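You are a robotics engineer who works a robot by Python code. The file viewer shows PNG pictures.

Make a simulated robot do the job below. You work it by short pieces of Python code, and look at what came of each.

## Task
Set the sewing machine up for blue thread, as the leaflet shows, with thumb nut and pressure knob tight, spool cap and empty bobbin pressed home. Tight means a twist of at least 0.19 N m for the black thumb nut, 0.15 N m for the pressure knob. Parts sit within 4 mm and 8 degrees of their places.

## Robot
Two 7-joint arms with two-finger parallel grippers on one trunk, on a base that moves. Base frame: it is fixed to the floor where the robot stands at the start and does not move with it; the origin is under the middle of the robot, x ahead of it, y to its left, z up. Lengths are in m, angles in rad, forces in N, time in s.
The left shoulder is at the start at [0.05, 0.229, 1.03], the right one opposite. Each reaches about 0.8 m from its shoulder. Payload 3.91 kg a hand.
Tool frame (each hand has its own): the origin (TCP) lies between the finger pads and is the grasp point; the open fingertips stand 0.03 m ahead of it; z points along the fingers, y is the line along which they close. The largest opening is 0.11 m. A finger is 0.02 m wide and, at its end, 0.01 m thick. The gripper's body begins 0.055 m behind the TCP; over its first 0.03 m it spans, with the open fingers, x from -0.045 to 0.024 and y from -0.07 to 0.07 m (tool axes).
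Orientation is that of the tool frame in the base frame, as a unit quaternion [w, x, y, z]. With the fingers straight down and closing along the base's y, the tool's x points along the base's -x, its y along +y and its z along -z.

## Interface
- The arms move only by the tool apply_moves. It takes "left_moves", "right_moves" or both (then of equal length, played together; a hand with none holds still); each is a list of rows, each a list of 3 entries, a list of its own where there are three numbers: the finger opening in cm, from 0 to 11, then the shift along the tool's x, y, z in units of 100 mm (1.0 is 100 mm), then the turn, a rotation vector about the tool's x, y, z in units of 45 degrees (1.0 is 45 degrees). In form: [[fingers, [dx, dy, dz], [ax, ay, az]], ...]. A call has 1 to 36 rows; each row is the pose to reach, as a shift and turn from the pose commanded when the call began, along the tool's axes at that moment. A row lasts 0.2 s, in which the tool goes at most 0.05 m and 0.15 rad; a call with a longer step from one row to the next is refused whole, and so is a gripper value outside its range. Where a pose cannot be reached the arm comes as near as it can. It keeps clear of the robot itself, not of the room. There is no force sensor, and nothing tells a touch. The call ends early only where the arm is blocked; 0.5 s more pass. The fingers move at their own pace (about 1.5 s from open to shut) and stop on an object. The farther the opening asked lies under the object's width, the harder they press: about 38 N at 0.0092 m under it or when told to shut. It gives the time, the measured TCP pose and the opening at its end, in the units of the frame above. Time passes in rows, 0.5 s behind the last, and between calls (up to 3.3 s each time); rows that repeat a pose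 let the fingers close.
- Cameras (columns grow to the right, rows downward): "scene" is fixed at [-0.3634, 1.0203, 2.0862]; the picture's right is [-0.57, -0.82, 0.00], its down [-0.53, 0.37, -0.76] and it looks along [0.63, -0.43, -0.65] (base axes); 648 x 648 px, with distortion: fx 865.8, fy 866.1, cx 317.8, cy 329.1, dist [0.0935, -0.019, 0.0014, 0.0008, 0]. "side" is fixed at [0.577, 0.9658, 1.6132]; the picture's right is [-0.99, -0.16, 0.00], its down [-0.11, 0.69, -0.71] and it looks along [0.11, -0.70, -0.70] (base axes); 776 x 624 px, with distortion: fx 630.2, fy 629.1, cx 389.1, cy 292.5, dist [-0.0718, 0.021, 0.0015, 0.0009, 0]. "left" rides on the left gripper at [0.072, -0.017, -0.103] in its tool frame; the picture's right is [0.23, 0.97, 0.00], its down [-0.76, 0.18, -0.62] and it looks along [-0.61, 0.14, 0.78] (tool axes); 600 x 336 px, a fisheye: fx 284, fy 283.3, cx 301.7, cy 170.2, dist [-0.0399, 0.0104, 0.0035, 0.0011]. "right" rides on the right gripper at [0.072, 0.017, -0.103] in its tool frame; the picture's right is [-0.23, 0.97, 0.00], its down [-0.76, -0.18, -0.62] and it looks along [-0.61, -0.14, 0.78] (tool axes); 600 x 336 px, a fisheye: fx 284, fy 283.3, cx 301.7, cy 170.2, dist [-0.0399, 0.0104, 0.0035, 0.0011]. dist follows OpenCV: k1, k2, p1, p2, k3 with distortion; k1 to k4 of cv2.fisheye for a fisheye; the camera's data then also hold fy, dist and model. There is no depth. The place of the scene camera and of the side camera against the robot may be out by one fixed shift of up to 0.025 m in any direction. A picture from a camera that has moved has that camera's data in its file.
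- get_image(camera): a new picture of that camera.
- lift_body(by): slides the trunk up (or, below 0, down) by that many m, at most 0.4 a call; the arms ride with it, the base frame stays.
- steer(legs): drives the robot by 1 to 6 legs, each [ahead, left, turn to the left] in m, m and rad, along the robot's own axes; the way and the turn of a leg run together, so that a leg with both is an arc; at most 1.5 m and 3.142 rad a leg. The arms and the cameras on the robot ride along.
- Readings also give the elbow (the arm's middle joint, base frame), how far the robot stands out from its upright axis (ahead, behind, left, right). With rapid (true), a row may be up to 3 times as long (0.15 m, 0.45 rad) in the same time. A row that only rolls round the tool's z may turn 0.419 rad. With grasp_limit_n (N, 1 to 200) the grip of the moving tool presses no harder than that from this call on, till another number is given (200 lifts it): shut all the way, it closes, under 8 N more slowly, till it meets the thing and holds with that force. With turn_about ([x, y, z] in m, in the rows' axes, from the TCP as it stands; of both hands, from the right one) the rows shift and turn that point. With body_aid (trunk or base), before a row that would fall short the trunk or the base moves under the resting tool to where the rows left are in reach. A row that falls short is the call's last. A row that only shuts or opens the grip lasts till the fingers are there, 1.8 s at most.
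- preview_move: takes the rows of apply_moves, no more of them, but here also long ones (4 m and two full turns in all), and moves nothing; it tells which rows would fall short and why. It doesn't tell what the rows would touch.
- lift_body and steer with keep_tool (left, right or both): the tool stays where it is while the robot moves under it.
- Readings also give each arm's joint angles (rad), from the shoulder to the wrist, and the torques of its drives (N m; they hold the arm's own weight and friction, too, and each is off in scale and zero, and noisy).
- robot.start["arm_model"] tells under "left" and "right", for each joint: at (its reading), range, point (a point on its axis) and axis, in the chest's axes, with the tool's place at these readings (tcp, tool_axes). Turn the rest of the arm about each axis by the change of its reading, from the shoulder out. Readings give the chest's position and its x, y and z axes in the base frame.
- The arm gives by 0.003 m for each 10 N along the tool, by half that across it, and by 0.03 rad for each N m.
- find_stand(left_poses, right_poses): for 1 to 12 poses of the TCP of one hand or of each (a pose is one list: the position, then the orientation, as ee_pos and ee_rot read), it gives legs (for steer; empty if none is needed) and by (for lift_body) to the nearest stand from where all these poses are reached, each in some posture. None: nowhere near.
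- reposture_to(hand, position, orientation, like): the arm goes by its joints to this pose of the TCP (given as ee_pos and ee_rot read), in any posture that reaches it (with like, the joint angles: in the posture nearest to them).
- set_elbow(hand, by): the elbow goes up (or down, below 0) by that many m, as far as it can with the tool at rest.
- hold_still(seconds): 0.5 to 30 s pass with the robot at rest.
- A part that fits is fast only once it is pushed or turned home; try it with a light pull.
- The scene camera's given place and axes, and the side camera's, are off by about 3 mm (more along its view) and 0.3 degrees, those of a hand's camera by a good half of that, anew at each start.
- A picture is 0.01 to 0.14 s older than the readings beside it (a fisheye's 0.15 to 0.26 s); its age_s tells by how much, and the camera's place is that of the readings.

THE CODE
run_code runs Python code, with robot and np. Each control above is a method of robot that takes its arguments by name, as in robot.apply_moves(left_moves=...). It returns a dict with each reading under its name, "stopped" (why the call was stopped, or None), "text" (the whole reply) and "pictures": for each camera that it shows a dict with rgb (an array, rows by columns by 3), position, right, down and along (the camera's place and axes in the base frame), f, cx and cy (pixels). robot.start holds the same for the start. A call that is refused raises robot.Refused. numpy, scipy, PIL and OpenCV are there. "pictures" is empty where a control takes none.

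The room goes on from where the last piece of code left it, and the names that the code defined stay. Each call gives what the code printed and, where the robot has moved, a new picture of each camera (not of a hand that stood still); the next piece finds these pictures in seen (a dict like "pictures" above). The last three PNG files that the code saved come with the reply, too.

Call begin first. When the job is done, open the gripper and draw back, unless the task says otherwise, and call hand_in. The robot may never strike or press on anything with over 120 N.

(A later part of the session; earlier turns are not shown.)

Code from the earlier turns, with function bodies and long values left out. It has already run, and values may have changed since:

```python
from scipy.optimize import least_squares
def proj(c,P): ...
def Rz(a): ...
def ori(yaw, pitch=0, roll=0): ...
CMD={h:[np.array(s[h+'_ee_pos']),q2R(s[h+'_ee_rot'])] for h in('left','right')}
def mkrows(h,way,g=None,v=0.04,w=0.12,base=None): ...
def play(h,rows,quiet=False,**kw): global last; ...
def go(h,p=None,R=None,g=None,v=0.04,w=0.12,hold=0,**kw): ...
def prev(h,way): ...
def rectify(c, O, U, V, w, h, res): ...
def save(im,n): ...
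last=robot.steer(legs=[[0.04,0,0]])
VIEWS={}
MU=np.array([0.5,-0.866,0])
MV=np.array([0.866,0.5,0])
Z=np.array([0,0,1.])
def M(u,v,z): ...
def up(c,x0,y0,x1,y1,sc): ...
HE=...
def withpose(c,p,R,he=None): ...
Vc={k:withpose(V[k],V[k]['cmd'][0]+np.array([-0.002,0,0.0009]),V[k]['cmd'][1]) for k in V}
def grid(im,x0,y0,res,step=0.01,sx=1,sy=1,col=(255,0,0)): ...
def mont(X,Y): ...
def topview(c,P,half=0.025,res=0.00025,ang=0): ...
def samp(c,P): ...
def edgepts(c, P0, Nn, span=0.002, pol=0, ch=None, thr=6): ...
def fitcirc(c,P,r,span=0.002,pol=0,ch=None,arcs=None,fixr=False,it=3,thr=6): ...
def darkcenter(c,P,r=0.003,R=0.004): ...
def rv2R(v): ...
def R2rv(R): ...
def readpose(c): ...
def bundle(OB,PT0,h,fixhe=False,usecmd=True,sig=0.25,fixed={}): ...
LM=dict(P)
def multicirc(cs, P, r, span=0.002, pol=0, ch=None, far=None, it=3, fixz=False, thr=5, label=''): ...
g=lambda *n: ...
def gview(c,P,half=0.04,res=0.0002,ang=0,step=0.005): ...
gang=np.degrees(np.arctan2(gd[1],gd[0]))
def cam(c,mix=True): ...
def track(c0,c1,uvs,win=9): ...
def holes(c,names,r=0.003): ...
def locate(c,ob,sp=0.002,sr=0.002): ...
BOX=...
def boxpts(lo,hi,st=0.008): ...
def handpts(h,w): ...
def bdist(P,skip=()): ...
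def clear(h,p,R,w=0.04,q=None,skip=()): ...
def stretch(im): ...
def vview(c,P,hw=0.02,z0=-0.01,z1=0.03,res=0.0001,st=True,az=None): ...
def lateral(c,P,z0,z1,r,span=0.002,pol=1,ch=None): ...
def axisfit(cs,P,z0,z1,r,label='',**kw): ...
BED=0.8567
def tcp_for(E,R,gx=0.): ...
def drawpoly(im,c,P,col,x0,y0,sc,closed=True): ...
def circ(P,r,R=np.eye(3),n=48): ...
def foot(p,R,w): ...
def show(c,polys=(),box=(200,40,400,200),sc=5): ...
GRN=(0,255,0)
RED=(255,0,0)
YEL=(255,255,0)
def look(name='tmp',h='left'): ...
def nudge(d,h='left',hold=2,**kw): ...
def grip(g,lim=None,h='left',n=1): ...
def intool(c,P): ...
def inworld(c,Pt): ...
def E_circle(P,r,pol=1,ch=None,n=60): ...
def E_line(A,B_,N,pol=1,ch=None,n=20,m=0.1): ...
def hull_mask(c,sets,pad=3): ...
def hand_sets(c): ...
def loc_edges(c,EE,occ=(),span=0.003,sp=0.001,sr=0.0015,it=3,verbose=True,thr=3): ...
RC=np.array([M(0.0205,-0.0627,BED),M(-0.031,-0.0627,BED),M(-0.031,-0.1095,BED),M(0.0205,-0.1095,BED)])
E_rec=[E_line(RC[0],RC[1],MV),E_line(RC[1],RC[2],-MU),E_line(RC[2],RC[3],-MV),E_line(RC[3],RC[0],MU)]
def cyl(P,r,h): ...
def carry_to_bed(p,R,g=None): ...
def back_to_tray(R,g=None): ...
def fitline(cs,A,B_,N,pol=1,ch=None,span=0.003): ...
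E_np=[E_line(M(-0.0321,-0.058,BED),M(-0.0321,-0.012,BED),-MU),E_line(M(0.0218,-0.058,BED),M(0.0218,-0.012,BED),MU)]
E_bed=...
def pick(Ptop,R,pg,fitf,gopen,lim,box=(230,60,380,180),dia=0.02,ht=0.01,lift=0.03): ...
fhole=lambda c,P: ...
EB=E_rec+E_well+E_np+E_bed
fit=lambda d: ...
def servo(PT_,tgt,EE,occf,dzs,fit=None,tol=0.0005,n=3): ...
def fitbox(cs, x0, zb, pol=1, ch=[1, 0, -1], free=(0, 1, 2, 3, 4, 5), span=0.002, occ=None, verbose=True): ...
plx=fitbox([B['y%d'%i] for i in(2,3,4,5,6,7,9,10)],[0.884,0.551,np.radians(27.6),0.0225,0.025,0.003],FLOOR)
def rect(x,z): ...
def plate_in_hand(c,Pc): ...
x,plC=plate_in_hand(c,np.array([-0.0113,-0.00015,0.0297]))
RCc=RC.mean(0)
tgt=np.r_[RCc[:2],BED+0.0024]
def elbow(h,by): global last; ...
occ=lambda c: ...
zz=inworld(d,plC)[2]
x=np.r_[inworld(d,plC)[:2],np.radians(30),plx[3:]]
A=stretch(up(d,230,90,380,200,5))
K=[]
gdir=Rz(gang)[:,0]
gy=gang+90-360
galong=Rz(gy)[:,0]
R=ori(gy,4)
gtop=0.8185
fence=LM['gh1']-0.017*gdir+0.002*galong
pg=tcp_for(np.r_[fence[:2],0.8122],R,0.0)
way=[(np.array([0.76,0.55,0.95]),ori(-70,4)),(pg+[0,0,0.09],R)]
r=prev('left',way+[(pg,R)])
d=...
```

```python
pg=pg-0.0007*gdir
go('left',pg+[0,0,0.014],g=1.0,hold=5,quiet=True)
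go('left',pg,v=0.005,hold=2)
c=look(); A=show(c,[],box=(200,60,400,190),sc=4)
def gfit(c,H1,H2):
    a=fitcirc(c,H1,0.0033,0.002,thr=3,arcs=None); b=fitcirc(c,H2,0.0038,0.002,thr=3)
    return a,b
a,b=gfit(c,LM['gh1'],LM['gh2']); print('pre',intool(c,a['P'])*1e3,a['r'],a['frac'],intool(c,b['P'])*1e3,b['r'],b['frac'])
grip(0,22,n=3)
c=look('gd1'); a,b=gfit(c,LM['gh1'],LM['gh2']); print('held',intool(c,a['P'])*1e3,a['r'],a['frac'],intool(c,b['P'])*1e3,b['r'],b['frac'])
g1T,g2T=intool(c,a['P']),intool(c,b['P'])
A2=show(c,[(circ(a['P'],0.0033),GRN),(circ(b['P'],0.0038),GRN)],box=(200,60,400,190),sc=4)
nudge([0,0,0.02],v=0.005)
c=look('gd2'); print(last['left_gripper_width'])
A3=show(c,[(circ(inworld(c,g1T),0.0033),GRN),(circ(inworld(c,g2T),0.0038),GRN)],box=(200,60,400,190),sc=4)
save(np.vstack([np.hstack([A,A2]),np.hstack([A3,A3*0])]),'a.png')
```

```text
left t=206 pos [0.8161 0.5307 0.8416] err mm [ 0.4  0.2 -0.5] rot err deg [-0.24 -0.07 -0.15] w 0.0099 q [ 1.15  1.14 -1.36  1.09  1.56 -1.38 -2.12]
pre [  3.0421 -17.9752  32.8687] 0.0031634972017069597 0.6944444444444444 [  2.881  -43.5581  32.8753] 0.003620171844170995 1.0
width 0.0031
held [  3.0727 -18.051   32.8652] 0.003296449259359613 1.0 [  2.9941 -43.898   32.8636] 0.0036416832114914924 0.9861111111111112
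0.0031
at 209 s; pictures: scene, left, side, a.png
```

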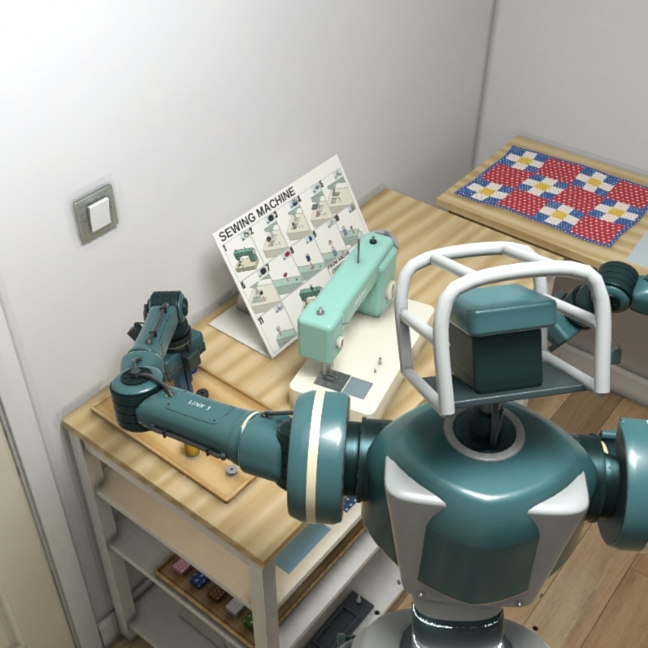

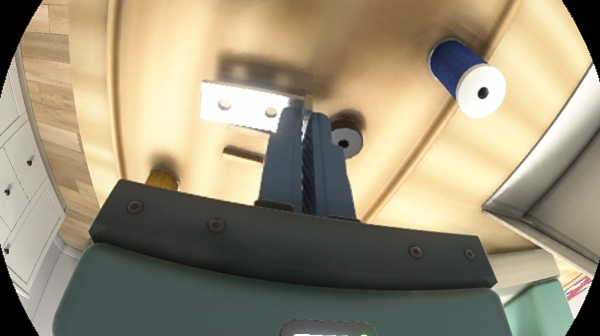

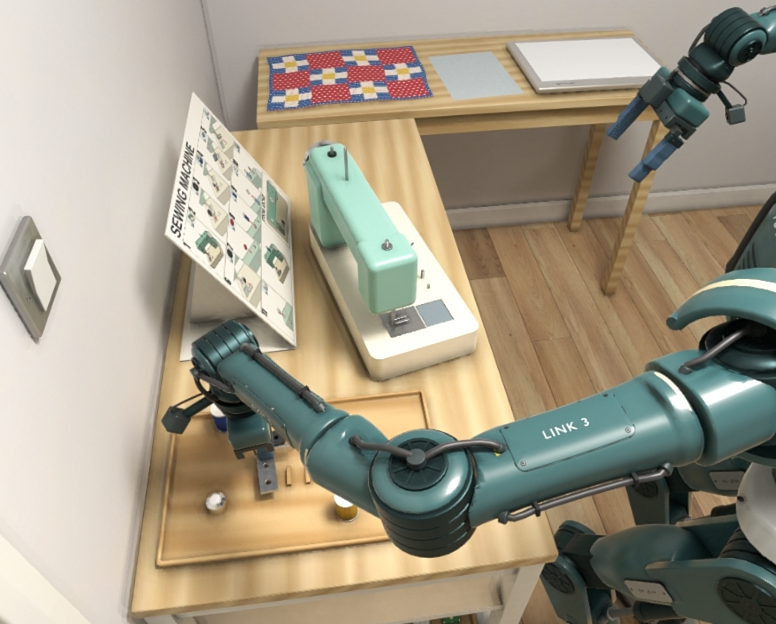

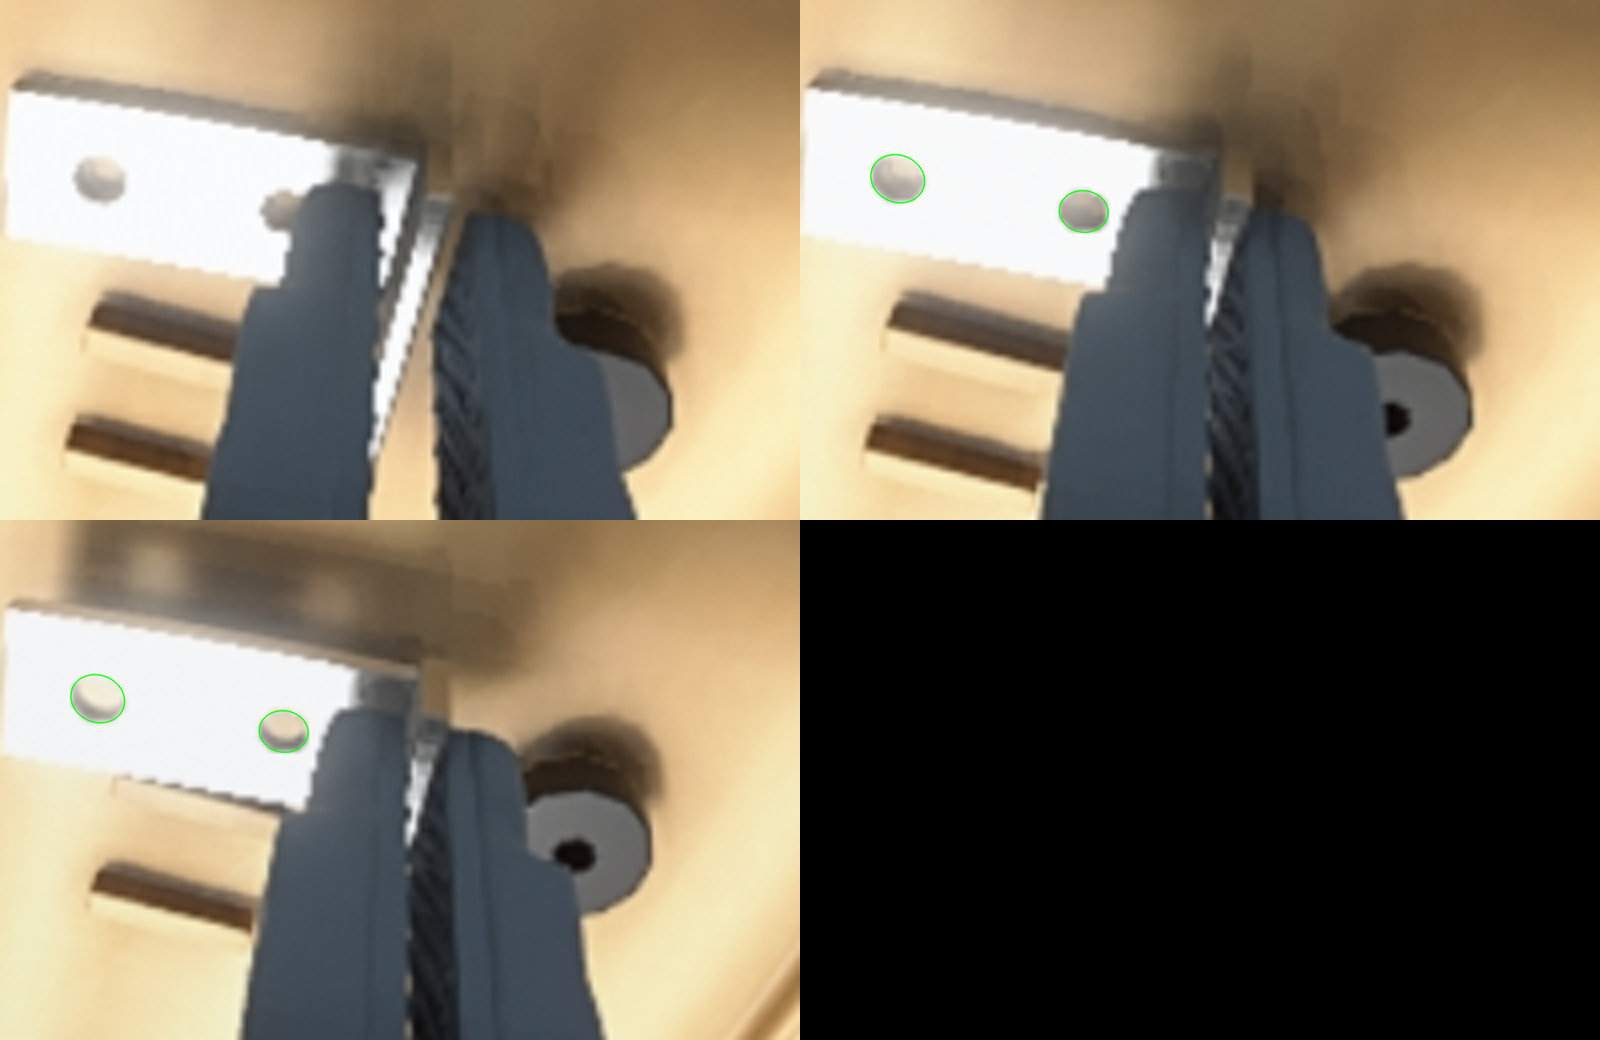

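```python
def loc_edges(c,EE,occ=(),span=0.003,sp=0.001,sr=0.0015,it=3,verbose=True,thr=3):
    p0,R0=c['pose']; x=np.zeros(6); mask=hull_mask(c,hand_sets(c)+list(occ))
    mk=lambda x:dict(withpose(c,p0+x[:3]*1e-3,rv2R(x[3:]*1e-2)@R0),pose=(p0+x[:3]*1e-3,rv2R(x[3:]*1e-2)@R0))
    samp(c,np.zeros((1,3)))
    E2=[]
    for E in EE:
        if isinstance(E[0],str):
            _,P,r,z0,z1,pol,ch=E; dd=np.array(P)-c['position']; dd[2]=0; dd/=np.linalg.norm(dd); ex=np.array([dd[1],-dd[0],0]); n=12
            base=np.c_[np.tile(P[:2],(n,1)),np.linspace(z0,z1,n)]
            for sg in(1,-1): E2.append((base+sg*r*ex,np.tile(sg*ex,(n,1)),pol,ch,np.tile(Z,(n,1))))
        else: E2.append(tuple(E)+(np.cross(Z,E[1]),))
    for i in range(it):
        d=mk(x); PP=[];TT=[];UV=[]
        for P,Nn,pol,ch,Tg in E2:
            uv=proj(d,P); iu=np.round(uv).astype(int); vis=(iu[:,0]>2)&(iu[:,0]<597)&(iu[:,1]>2)&(iu[:,1]<333)
            vis[vis]=mask[iu[vis,1],iu[vis,0]]==0
            if vis.sum()<3: continue
            P,Nn,Tg=P[vis],Nn[vis],Tg[vis]; off,m,ok=edgepts(d,P,Nn,span if i==0 else 0.0012,pol,ch,thr)
            P,Nn,off,Tg=P[ok],Nn[ok],off[ok],Tg[ok]
            if len(P)==0: continue
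            PP.append(P);TT.append(Tg);UV.append(proj(d,P+off[:,None]*Nn))
        PP,TT,UV=map(np.concatenate,(PP,TT,UV))
        tg=proj(d,PP+TT*1e-4)-proj(d,PP); tg/=np.linalg.norm(tg,axis=1)[:,None]; n2=np.c_[tg[:,1],-tg[:,0]]
        f=lambda x:np.r_[((proj(mk(x),PP)-UV)*n2).sum(1)/0.4,x[:3]*1e-3/sp,x[3:]*1e-2/sr]
        rho=lambda z:np.vstack([np.where(np.arange(len(z))<len(PP),np.log1p(z),z),np.where(np.arange(len(z))<len(PP),1/(1+z),1),np.where(np.arange(len(z))<len(PP),-1/(1+z)**2,0)])
        sol=least_squares(f,x,loss=rho); x=sol.x
    r=f(x)[:-6]*0.4; d=mk(x); d['n']=len(r); d['inl']=(np.abs(r)<0.5).mean(); d['UV']=UV
    if verbose: print('loc n',len(r),'inl %.2f'%d['inl'],'shift',x[:3].round(2),'rot',np.degrees(x[3:]*1e-2).round(2),'vs cmd',((d['pose'][0]-c['cmd'][0])*1e3).round(2))
    return d
t_=HE['left'][0]; g1T=t_+(g1T-t_)*1.002; g2T=t_+(g2T-t_)*1.002
EB=E_rec+E_np+E_bed+[('cyl',LM['stud'],0.003,BED+0.001,BED+0.012,1,None)]
sd=LM['stud']-LM['pin']; sang=np.degrees(np.arctan2(sd[1],sd[0])); hv=ori(30,4)@(g2T-g1T); hang=np.degrees(np.arctan2(hv[1],hv[0])); print(sang,hang)
R=ori(30+(-60-hang),4); tgt=LM['stud']+[0,0,0.004]; p=tgt+[0,0,0.022]-R@g2T
print(clear('left',p,R,0.005),clear('left',p-[0,0,0.022],R,0.005))
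go('left',np.r_[CMD['left'][0][:2],0.96],v=0.02,quiet=True)
play('left',mkrows('left',[(np.array([0.76,0.55,0.96]),ori(-70,4)),(np.array([0.68,0.52,0.96]),ori(10,4))],w=0.1))
carry_to_bed(p,R)
def gocc(c):
    pl=np.array([[x,y,z] for x in(-0.010,0.016) for y in(-0.059,0) for z in(0.032,0.038)]); fe=np.array([[x,y,z] for x in(-0.04,0.018) for y in(-0.003,0.003) for z in(0.022,0.04)])
    return [np.array([inworld(c,q) for q in S]) for S in(pl,fe)]
d=servo(g2T,tgt,EB,gocc,[0.022],tol=0.0004)
print('hole1 err',(inworld(d,g1T)-LM['pin'])*1e3)
save(show(d,[(circ(inworld(d,g1T),0.0033),GRN),(circ(inworld(d,g2T),0.0038),GRN),(circ(LM['stud'],0.003),RED),(circ(LM['pin'],0.0023),RED),(circ(LM['stud']+0.018*Z,0.003),RED),(RC,GRN)],box=(180,40,400,190),sc=6),'a.png')
```

```text
-59.77177692745317 -59.826564585318366
([(0.0047, 'box', 'dial'), (0.0254, 'body', 'dial'), (0.031, 'neck', 'head')], array([ 2.1 ,  0.33, -2.57,  1.89,  1.09, -0.68, -3.  ]), 0.604) ([(0.0047, 'box', 'dial'), (0.0254, 'body', 'dial'), (0.0305, 'neck', 'dial')], array([ 2.04,  0.32, -2.57,  1.86,  1.06, -0.67, -3.  ]), 0.583)
left t=217 pos [0.6794 0.5201 0.959 ] err mm [-0.6  0.1 -1. ] rot err deg [-0.12  0.08 -0.13] w 0.0031 q [ 1.19  1.5  -1.2   1.97  1.48 -1.56  1.34]
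left t=222 pos [0.6187 0.2108 0.9143] err mm [ 1.2  0.7 -1.7] rot err deg [-0.13  0.05 -0.03] w 0.0031 q [ 1.3   0.51 -1.33  1.44  1.26 -1.68  2.12]
dz 22.0 err [ 0.32  0.55 -0.4 ] vs cmd [ 0.39  0.64 -0.47] n 130 inl 0.99 
dz 22.0 err [-0.14 -0.05 -0.37] vs cmd [ 0.27  0.59 -0.83] n 130 inl 0.98 
dz 22.0 err [-0.17 -0.26  0.45] vs cmd [ 0.16  0.33 -0.35] n 130 inl 0.98 
dz 22.0 err [-0.09 -0.22  0.5 ] vs cmd [0.06 0.11 0.16] n 130 inl 0.98 
hole1 err [-0.0655 -0.0102 26.4852]
at 224 s; pictures: scene, left, side, a.png
```

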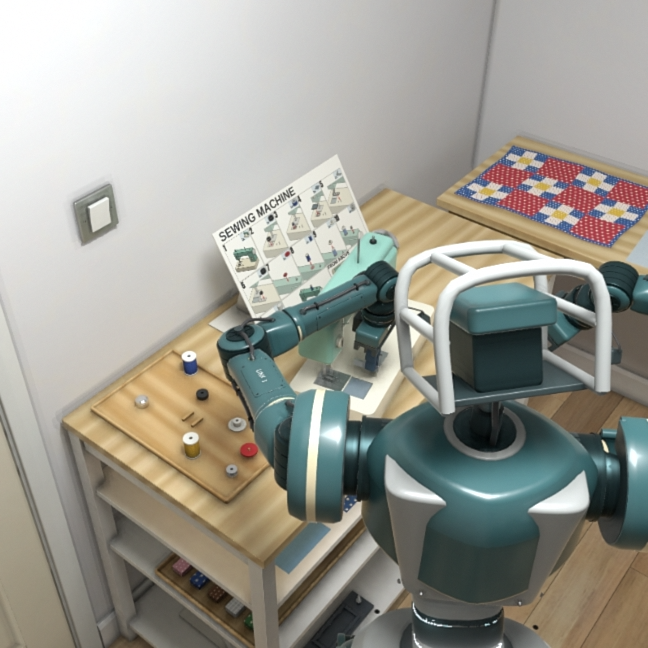

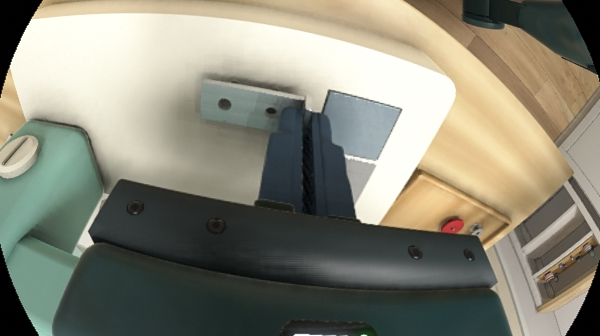

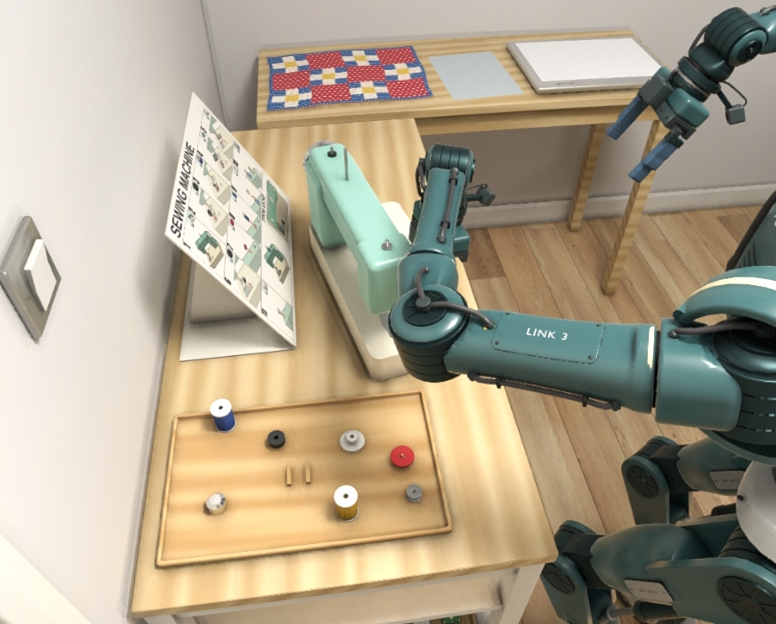

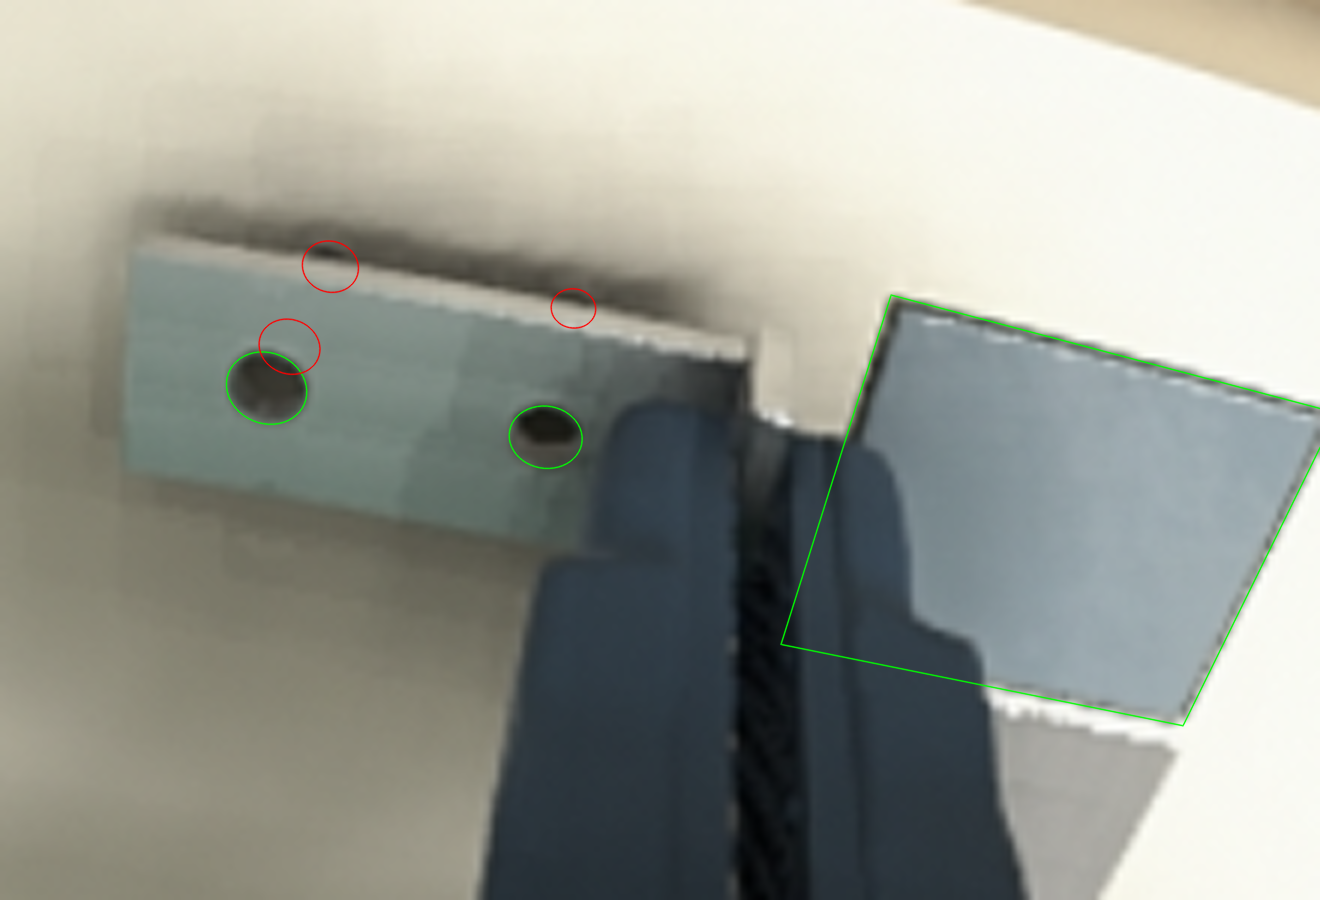

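```python
def descend(PT_,tgt,EE,occf,dzs,fit=None,lag=0.0012,corr=0.7):
    e=np.zeros(3); c=look(); d=loc_edges(c,EE,occf(c),verbose=False); off=d['pose'][0]-c['cmd'][0]; z0=off[2]
    for dz in dzs:
        e=inworld(d,PT_)-np.array(tgt)
        step=np.r_[-corr*e[:2],tgt[2]+dz-(CMD['left'][0][2]+z0+(CMD['left'][1]@PT_)[2])]
        nudge(step,v=0.004)
        c=look(); d=loc_edges(c,EE,occf(c),verbose=False); off=d['pose'][0]-c['cmd'][0]
        print('dz %.1f'%(dz*1e3),'pos',((inworld(d,PT_)-np.array(tgt))*1e3).round(2),'vs cmd',(off*1e3).round(2),'n',d['n'],'%.2f'%d['inl'],(fit(d) if fit else ''),last['left_joint torques'][:4])
        if off[2]-z0>lag: print('lag'); break
    return d
def gf(d):
    a=fitcirc(d,inworld(d,g1T),0.0033,0.001,thr=2,fixr=True); return ((intool(d,a['P'])-g1T)*1e3).round(2) if a else None
d=descend(g2T,tgt,EB,gocc,[0.02,0.018,0.016,0.014,0.012,0.01],gf)
save(show(d,[(circ(inworld(d,g1T),0.0033),GRN),(circ(inworld(d,g2T),0.0038),GRN)],box=(190,60,340,160),sc=8),'a.png')
```

```text
dz 20.0 pos [ 0.06 -0.06 19.98] vs cmd [0.09 0.13 0.06] n 128 0.99 [-0.08  0.    0.01] [15.88, -0.08, 6.41, 1.99]
dz 18.0 pos [ 0.05 -0.09 17.38] vs cmd [ 0.16  0.04 -0.49] n 127 0.98 [-0.06 -0.01  0.  ] [16.3, -0.2, 6.51, 1.84]
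dz 16.0 pos [ 0.01 -0.06 15.68] vs cmd [ 0.17  0.01 -0.19] n 125 0.99 [-0.06  0.01  0.  ] [15.9, -0.02, 6.33, 1.62]
dz 14.0 pos [-0.01  0.   13.75] vs cmd [ 0.16  0.03 -0.13] n 125 1.00 [-0.06  0.01  0.  ] [16.25, 0.09, 6.38, 2.03]
dz 12.0 pos [-0.06  0.06 11.17] vs cmd [ 0.12  0.13 -0.73] n 120 1.00 [ 0.02  0.06 -0.  ] [16.43, -0.01, 6.72, 2.0]
dz 10.0 pos [-0.01 -0.28  9.16] vs cmd [ 0.08 -0.2  -0.73] n 121 0.98 [ 0.09  0.06 -0.01] [16.09, 0.2, 6.56, 2.08]
at 228 s; pictures: scene, left, side, a.png
```

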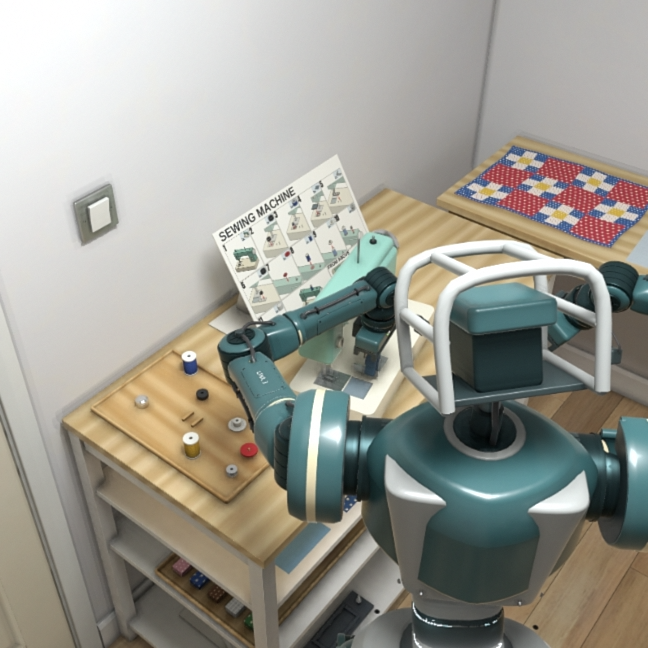

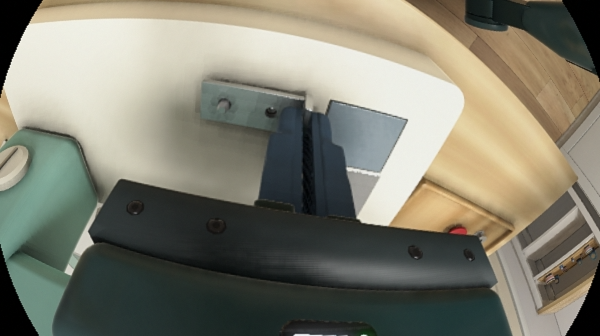

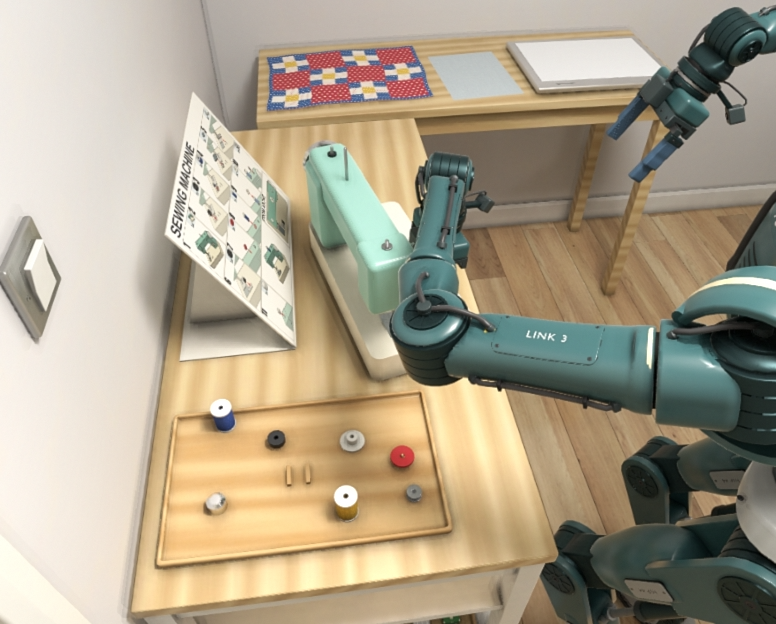

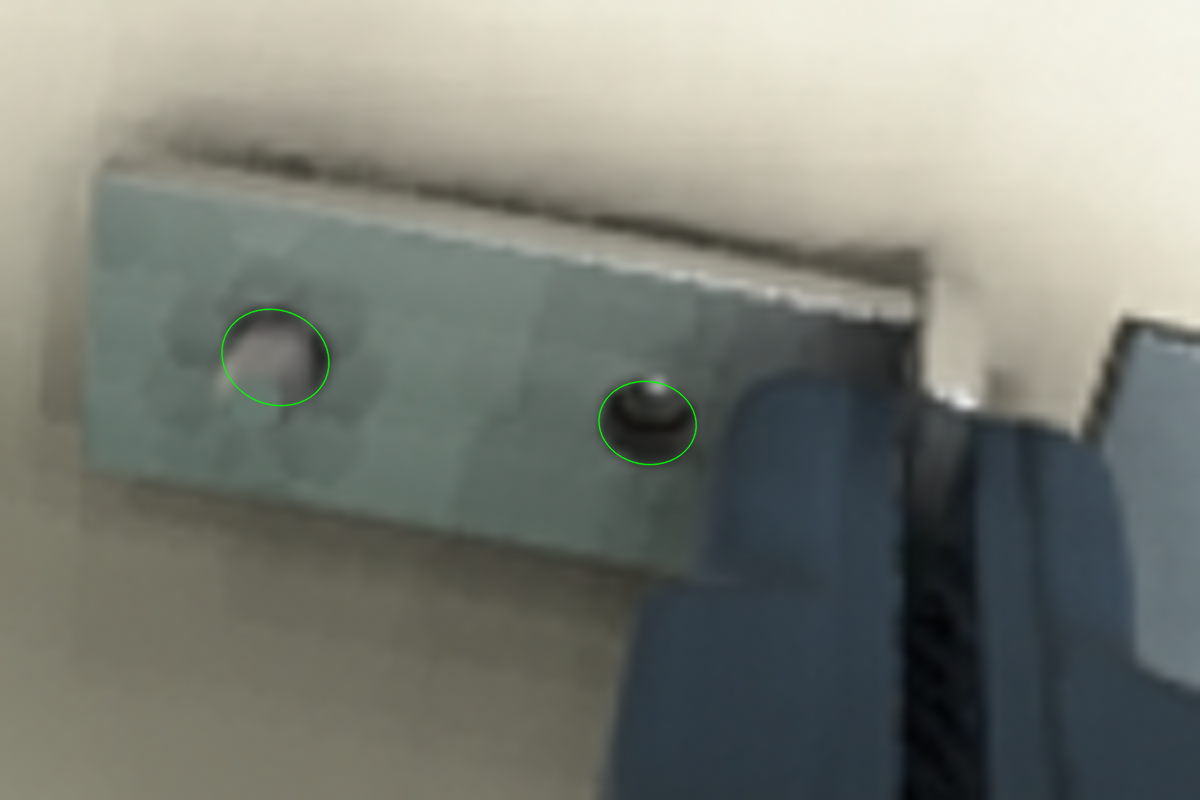

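```python
d=descend(g2T,tgt,EB,gocc,[0.007,0.005,0.003,0.0015,0.0005,-0.0005,-0.0015],None,lag=0.001)
save(show(d,[(circ(inworld(d,g1T),0.0033),GRN),(circ(inworld(d,g2T),0.0038),GRN)],box=(190,60,340,160),sc=8),'a.png')
```

```text
dz 7.0 pos [-0.03 -0.09  7.56] vs cmd [ 0.06 -0.23 -0.18] n 121 0.98  [16.08, -0.2, 6.28, 1.82]
dz 5.0 pos [ 0.04 -0.13  5.42] vs cmd [ 0.1  -0.3  -0.36] n 119 0.99  [16.11, 0.09, 6.23, 2.33]
dz 3.0 pos [0.45 0.58 3.26] vs cmd [ 0.54  0.32 -0.52] n 120 0.97  [16.25, 0.41, 6.21, 2.13]
dz 1.5 pos [0.07 0.11 1.65] vs cmd [ 0.43  0.23 -0.63] n 119 0.98  [16.47, 0.22, 6.5, 2.1]
dz 0.5 pos [0.08 0.07 0.66] vs cmd [ 0.47  0.26 -0.62] n 118 0.99  [16.39, -0.12, 6.11, 2.04]
dz -0.5 pos [ 0.07 -0.04  0.67] vs cmd [0.48 0.2  0.37] n 118 0.98  [15.06, 0.18, 5.7, 1.92]
lag
at 232 s; pictures: scene, left, side, a.png
```

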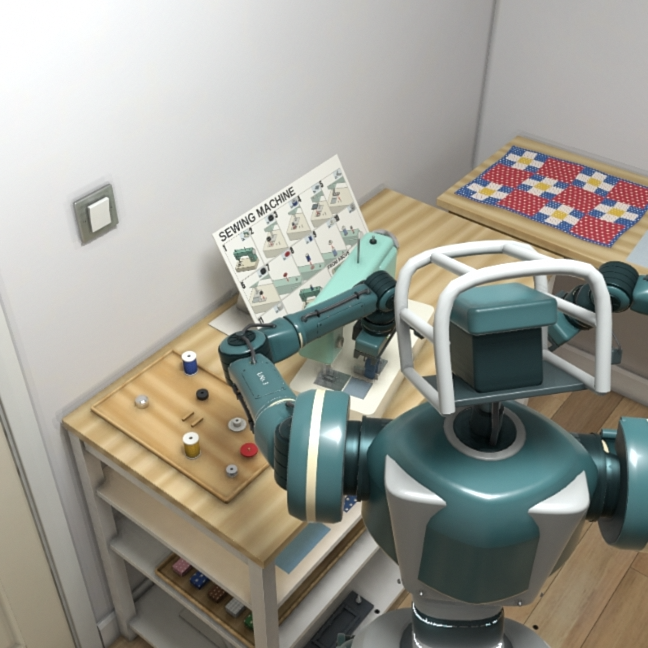

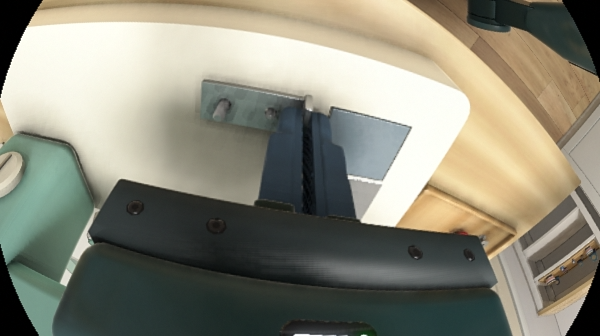

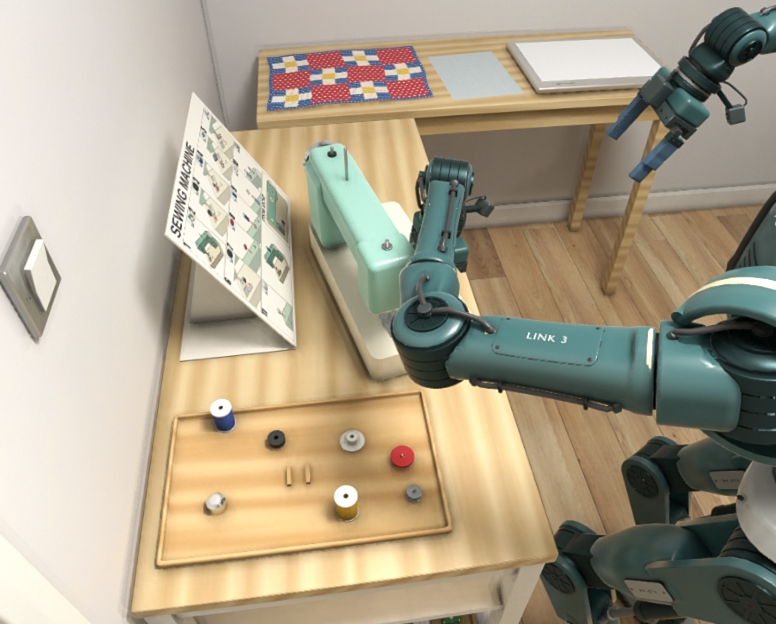

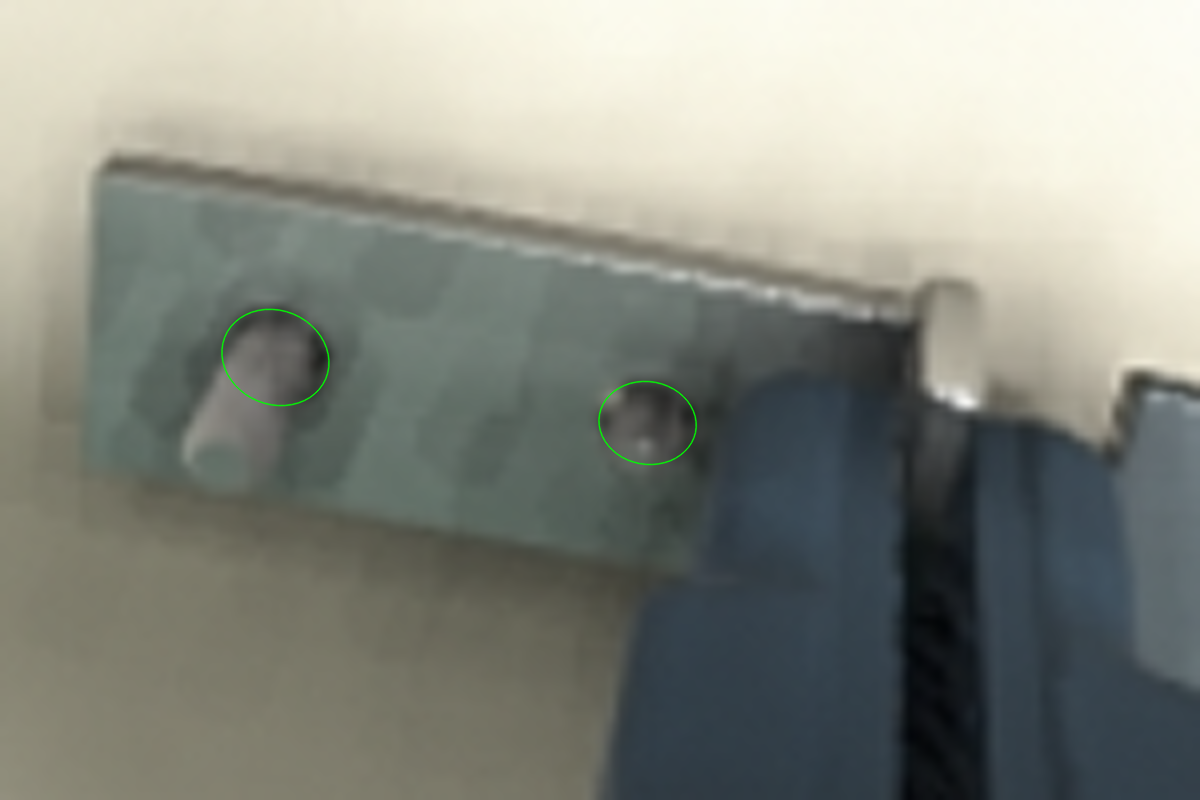

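```python
nudge([0,0,0.0008])
grip(0.8,n=3)
nudge([0,0,0.022],v=0.006)
K=[]
for p,R in[(M(0.06,-0.11,0.925),ori(30,5)),(M(0.08,-0.115,0.925),ori(0,5)),(M(0.04,-0.125,0.925),ori(55,18))]:
    go('left',p,R,g=7,hold=4,quiet=True,v=0.02); K.append(loc_edges(look(),E_rec+E_np+E_bed))
save(np.hstack([gview(c,LM['pin']+0.004*Z+0.01*MV,0.046,0.0002,30) for c in K]),'a.png')
save(np.hstack([vview(c,LM['stud'],0.012,-0.005,0.025,0.00007) for c in K]),'b.png')
```

```text
width 0.0084
loc n 128 inl 1.00 shift [-0.48 -0.19 -0.71] rot [ 0.01  0.   -0.05] vs cmd [-0.69  0.35 -0.5 ]
loc n 168 inl 0.99 shift [-0.07 -0.1  -0.34] rot [ 0.01  0.08 -0.1 ] vs cmd [ 0.2   0.02 -0.66]
loc n 143 inl 0.99 shift [-0.03  0.2  -0.39] rot [ 0.    0.07 -0.03] vs cmd [ 0.05  0.18 -0.81]
at 241 s; pictures: scene, left, side, a.png, b.png
```

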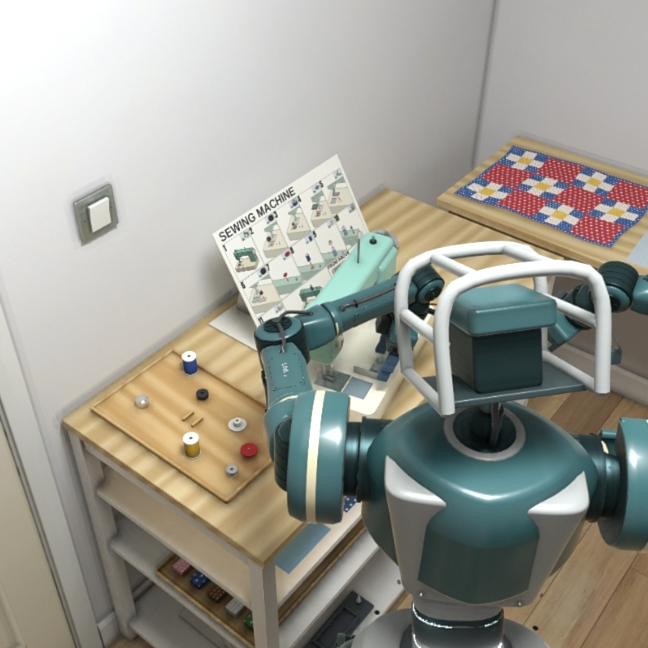

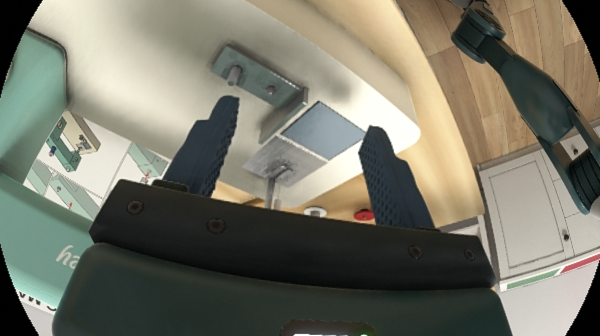

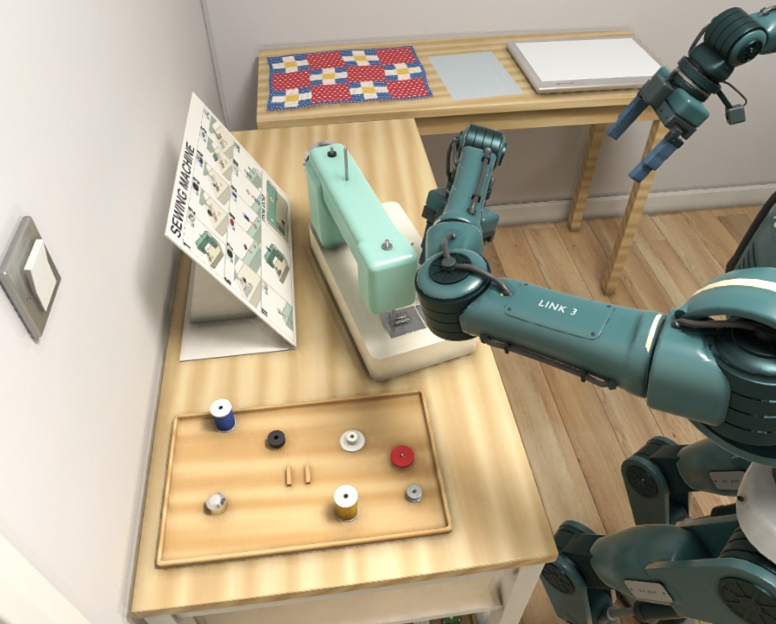

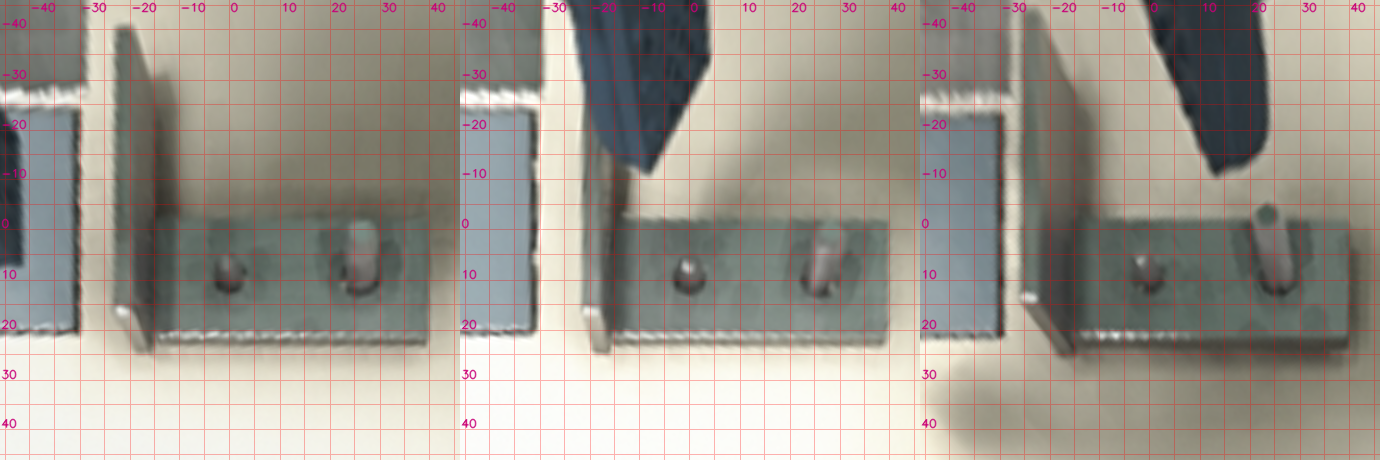

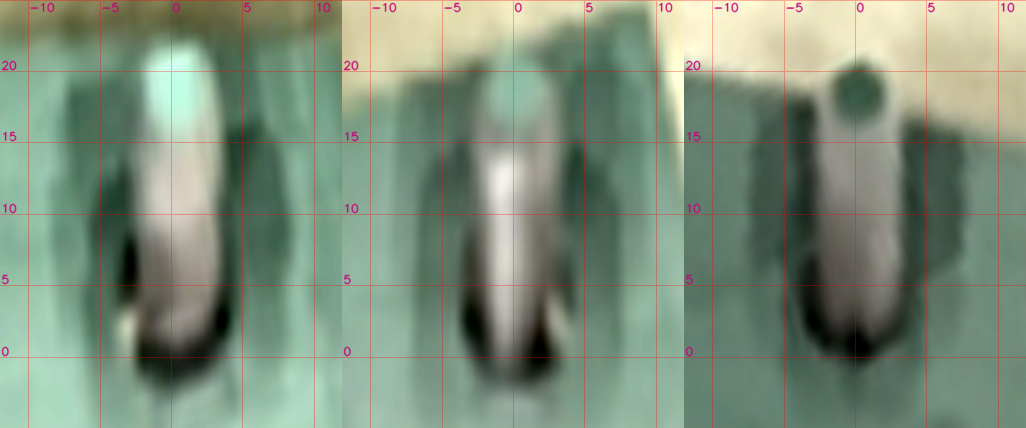

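```python
def mview(c,z,u0,u1,v0,v1,res=0.0004): return grid(rectify(c,M(u0,v1,z),MU,-MV,u1-u0,v1-v0,res),u0,v1,res,0.01,sy=-1)
save(np.vstack([mview(Vc['t1'],1.022,-0.06,0.34,-0.08,0.05),mview(Vc['t2'],1.022,-0.06,0.34,-0.08,0.05),mview(Vc['t3'],1.022,-0.06,0.34,-0.08,0.05)]),'a.png')
def fview(c,v,u0,u1,z0,z1,res=0.0004): return grid(rectify(c,M(u0,v,z1),MU,-Z,u1-u0,z1-z0,res),u0,z1,res,0.01,sy=-1)
g1=VIEWS['g1']
save(np.vstack([fview(g1,-0.035,-0.06,0.34,0.9,1.11),fview(Vc['t4'],-0.035,-0.06,0.34,0.9,1.06)]),'b.png')
```

```text
at 241 s; pictures: a.png, b.png
```

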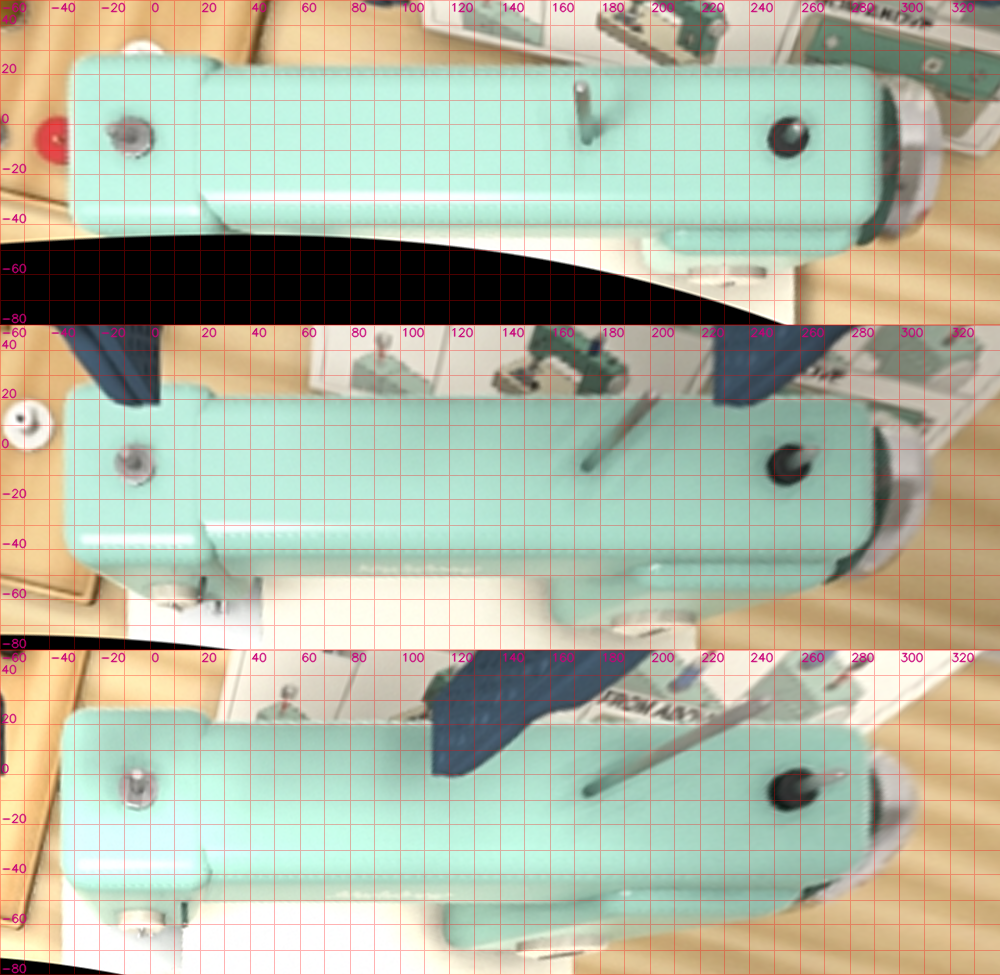

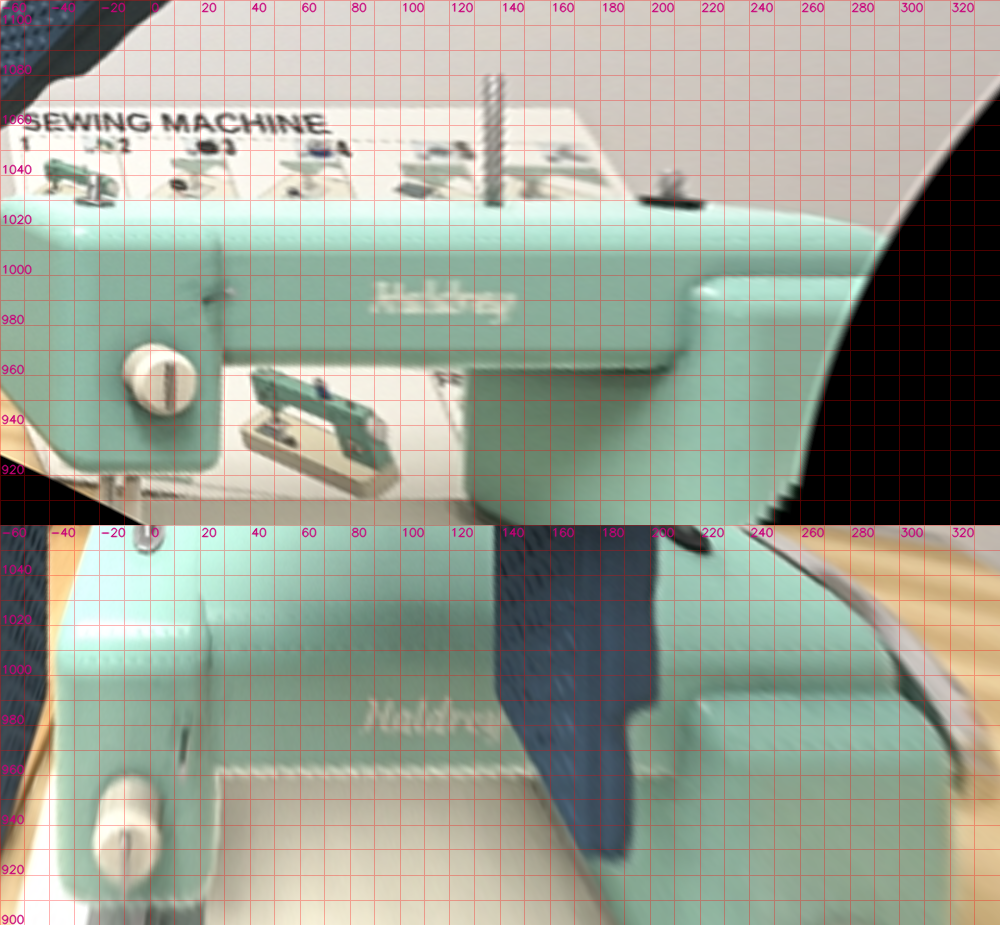

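```python
BOX['arm']=([0.027,-0.0355,0.96],[0.29,0.028,1.026]); BOX['head']=([-0.038,-0.040,0.92],[0.028,0.032,1.026]); BOX['dial']=([-0.021,-0.052,0.945],[0.018,-0.04,0.995])
back_to_tray(ori(17,0),g=3.6)
R=ori(17,0); LM['nut']=np.array([0.8108,0.496,0.8182]); pg=tcp_for(LM['nut']-[0,0,0.0075],R,0)
go('left',pg+[0,0,0.08],R,quiet=True)
go('left',pg+[0,0,0.02],R,hold=2,v=0.02)
c=look('n0'); print(fhole(c,LM['nut'])-LM['nut'])
A=(255*(topview(c,LM['nut'],0.02,0.00005,17)/255.)**0.6).astype(np.uint8)
save(A,'b.png')
nutT=pick(LM['nut'],R,pg,fhole,3.4,14,dia=0.0254,ht=0.0135)
```

```text
left t=249 pos [0.8114 0.4963 0.8588] err mm [ 0.6  0.3 -1.9] rot err deg [0.11 0.02 0.14] w 0.0361 q [ 1.69  1.08 -2.13  1.2   1.8  -1.17  1.06]
[ 0.0008 -0.0008  0.    ]
offset [-0.66 -0.26  0.  ]
pre [-0.7069 -0.4074 21.9843] want [ 0.   0.  22.5]
width 0.0244
held [-0.6046 -0.0712 21.9592]
lifted [-1.0944  0.0844 21.959 ] 0.0244
at 253 s; pictures: scene, left, side, b.png, a.png
```

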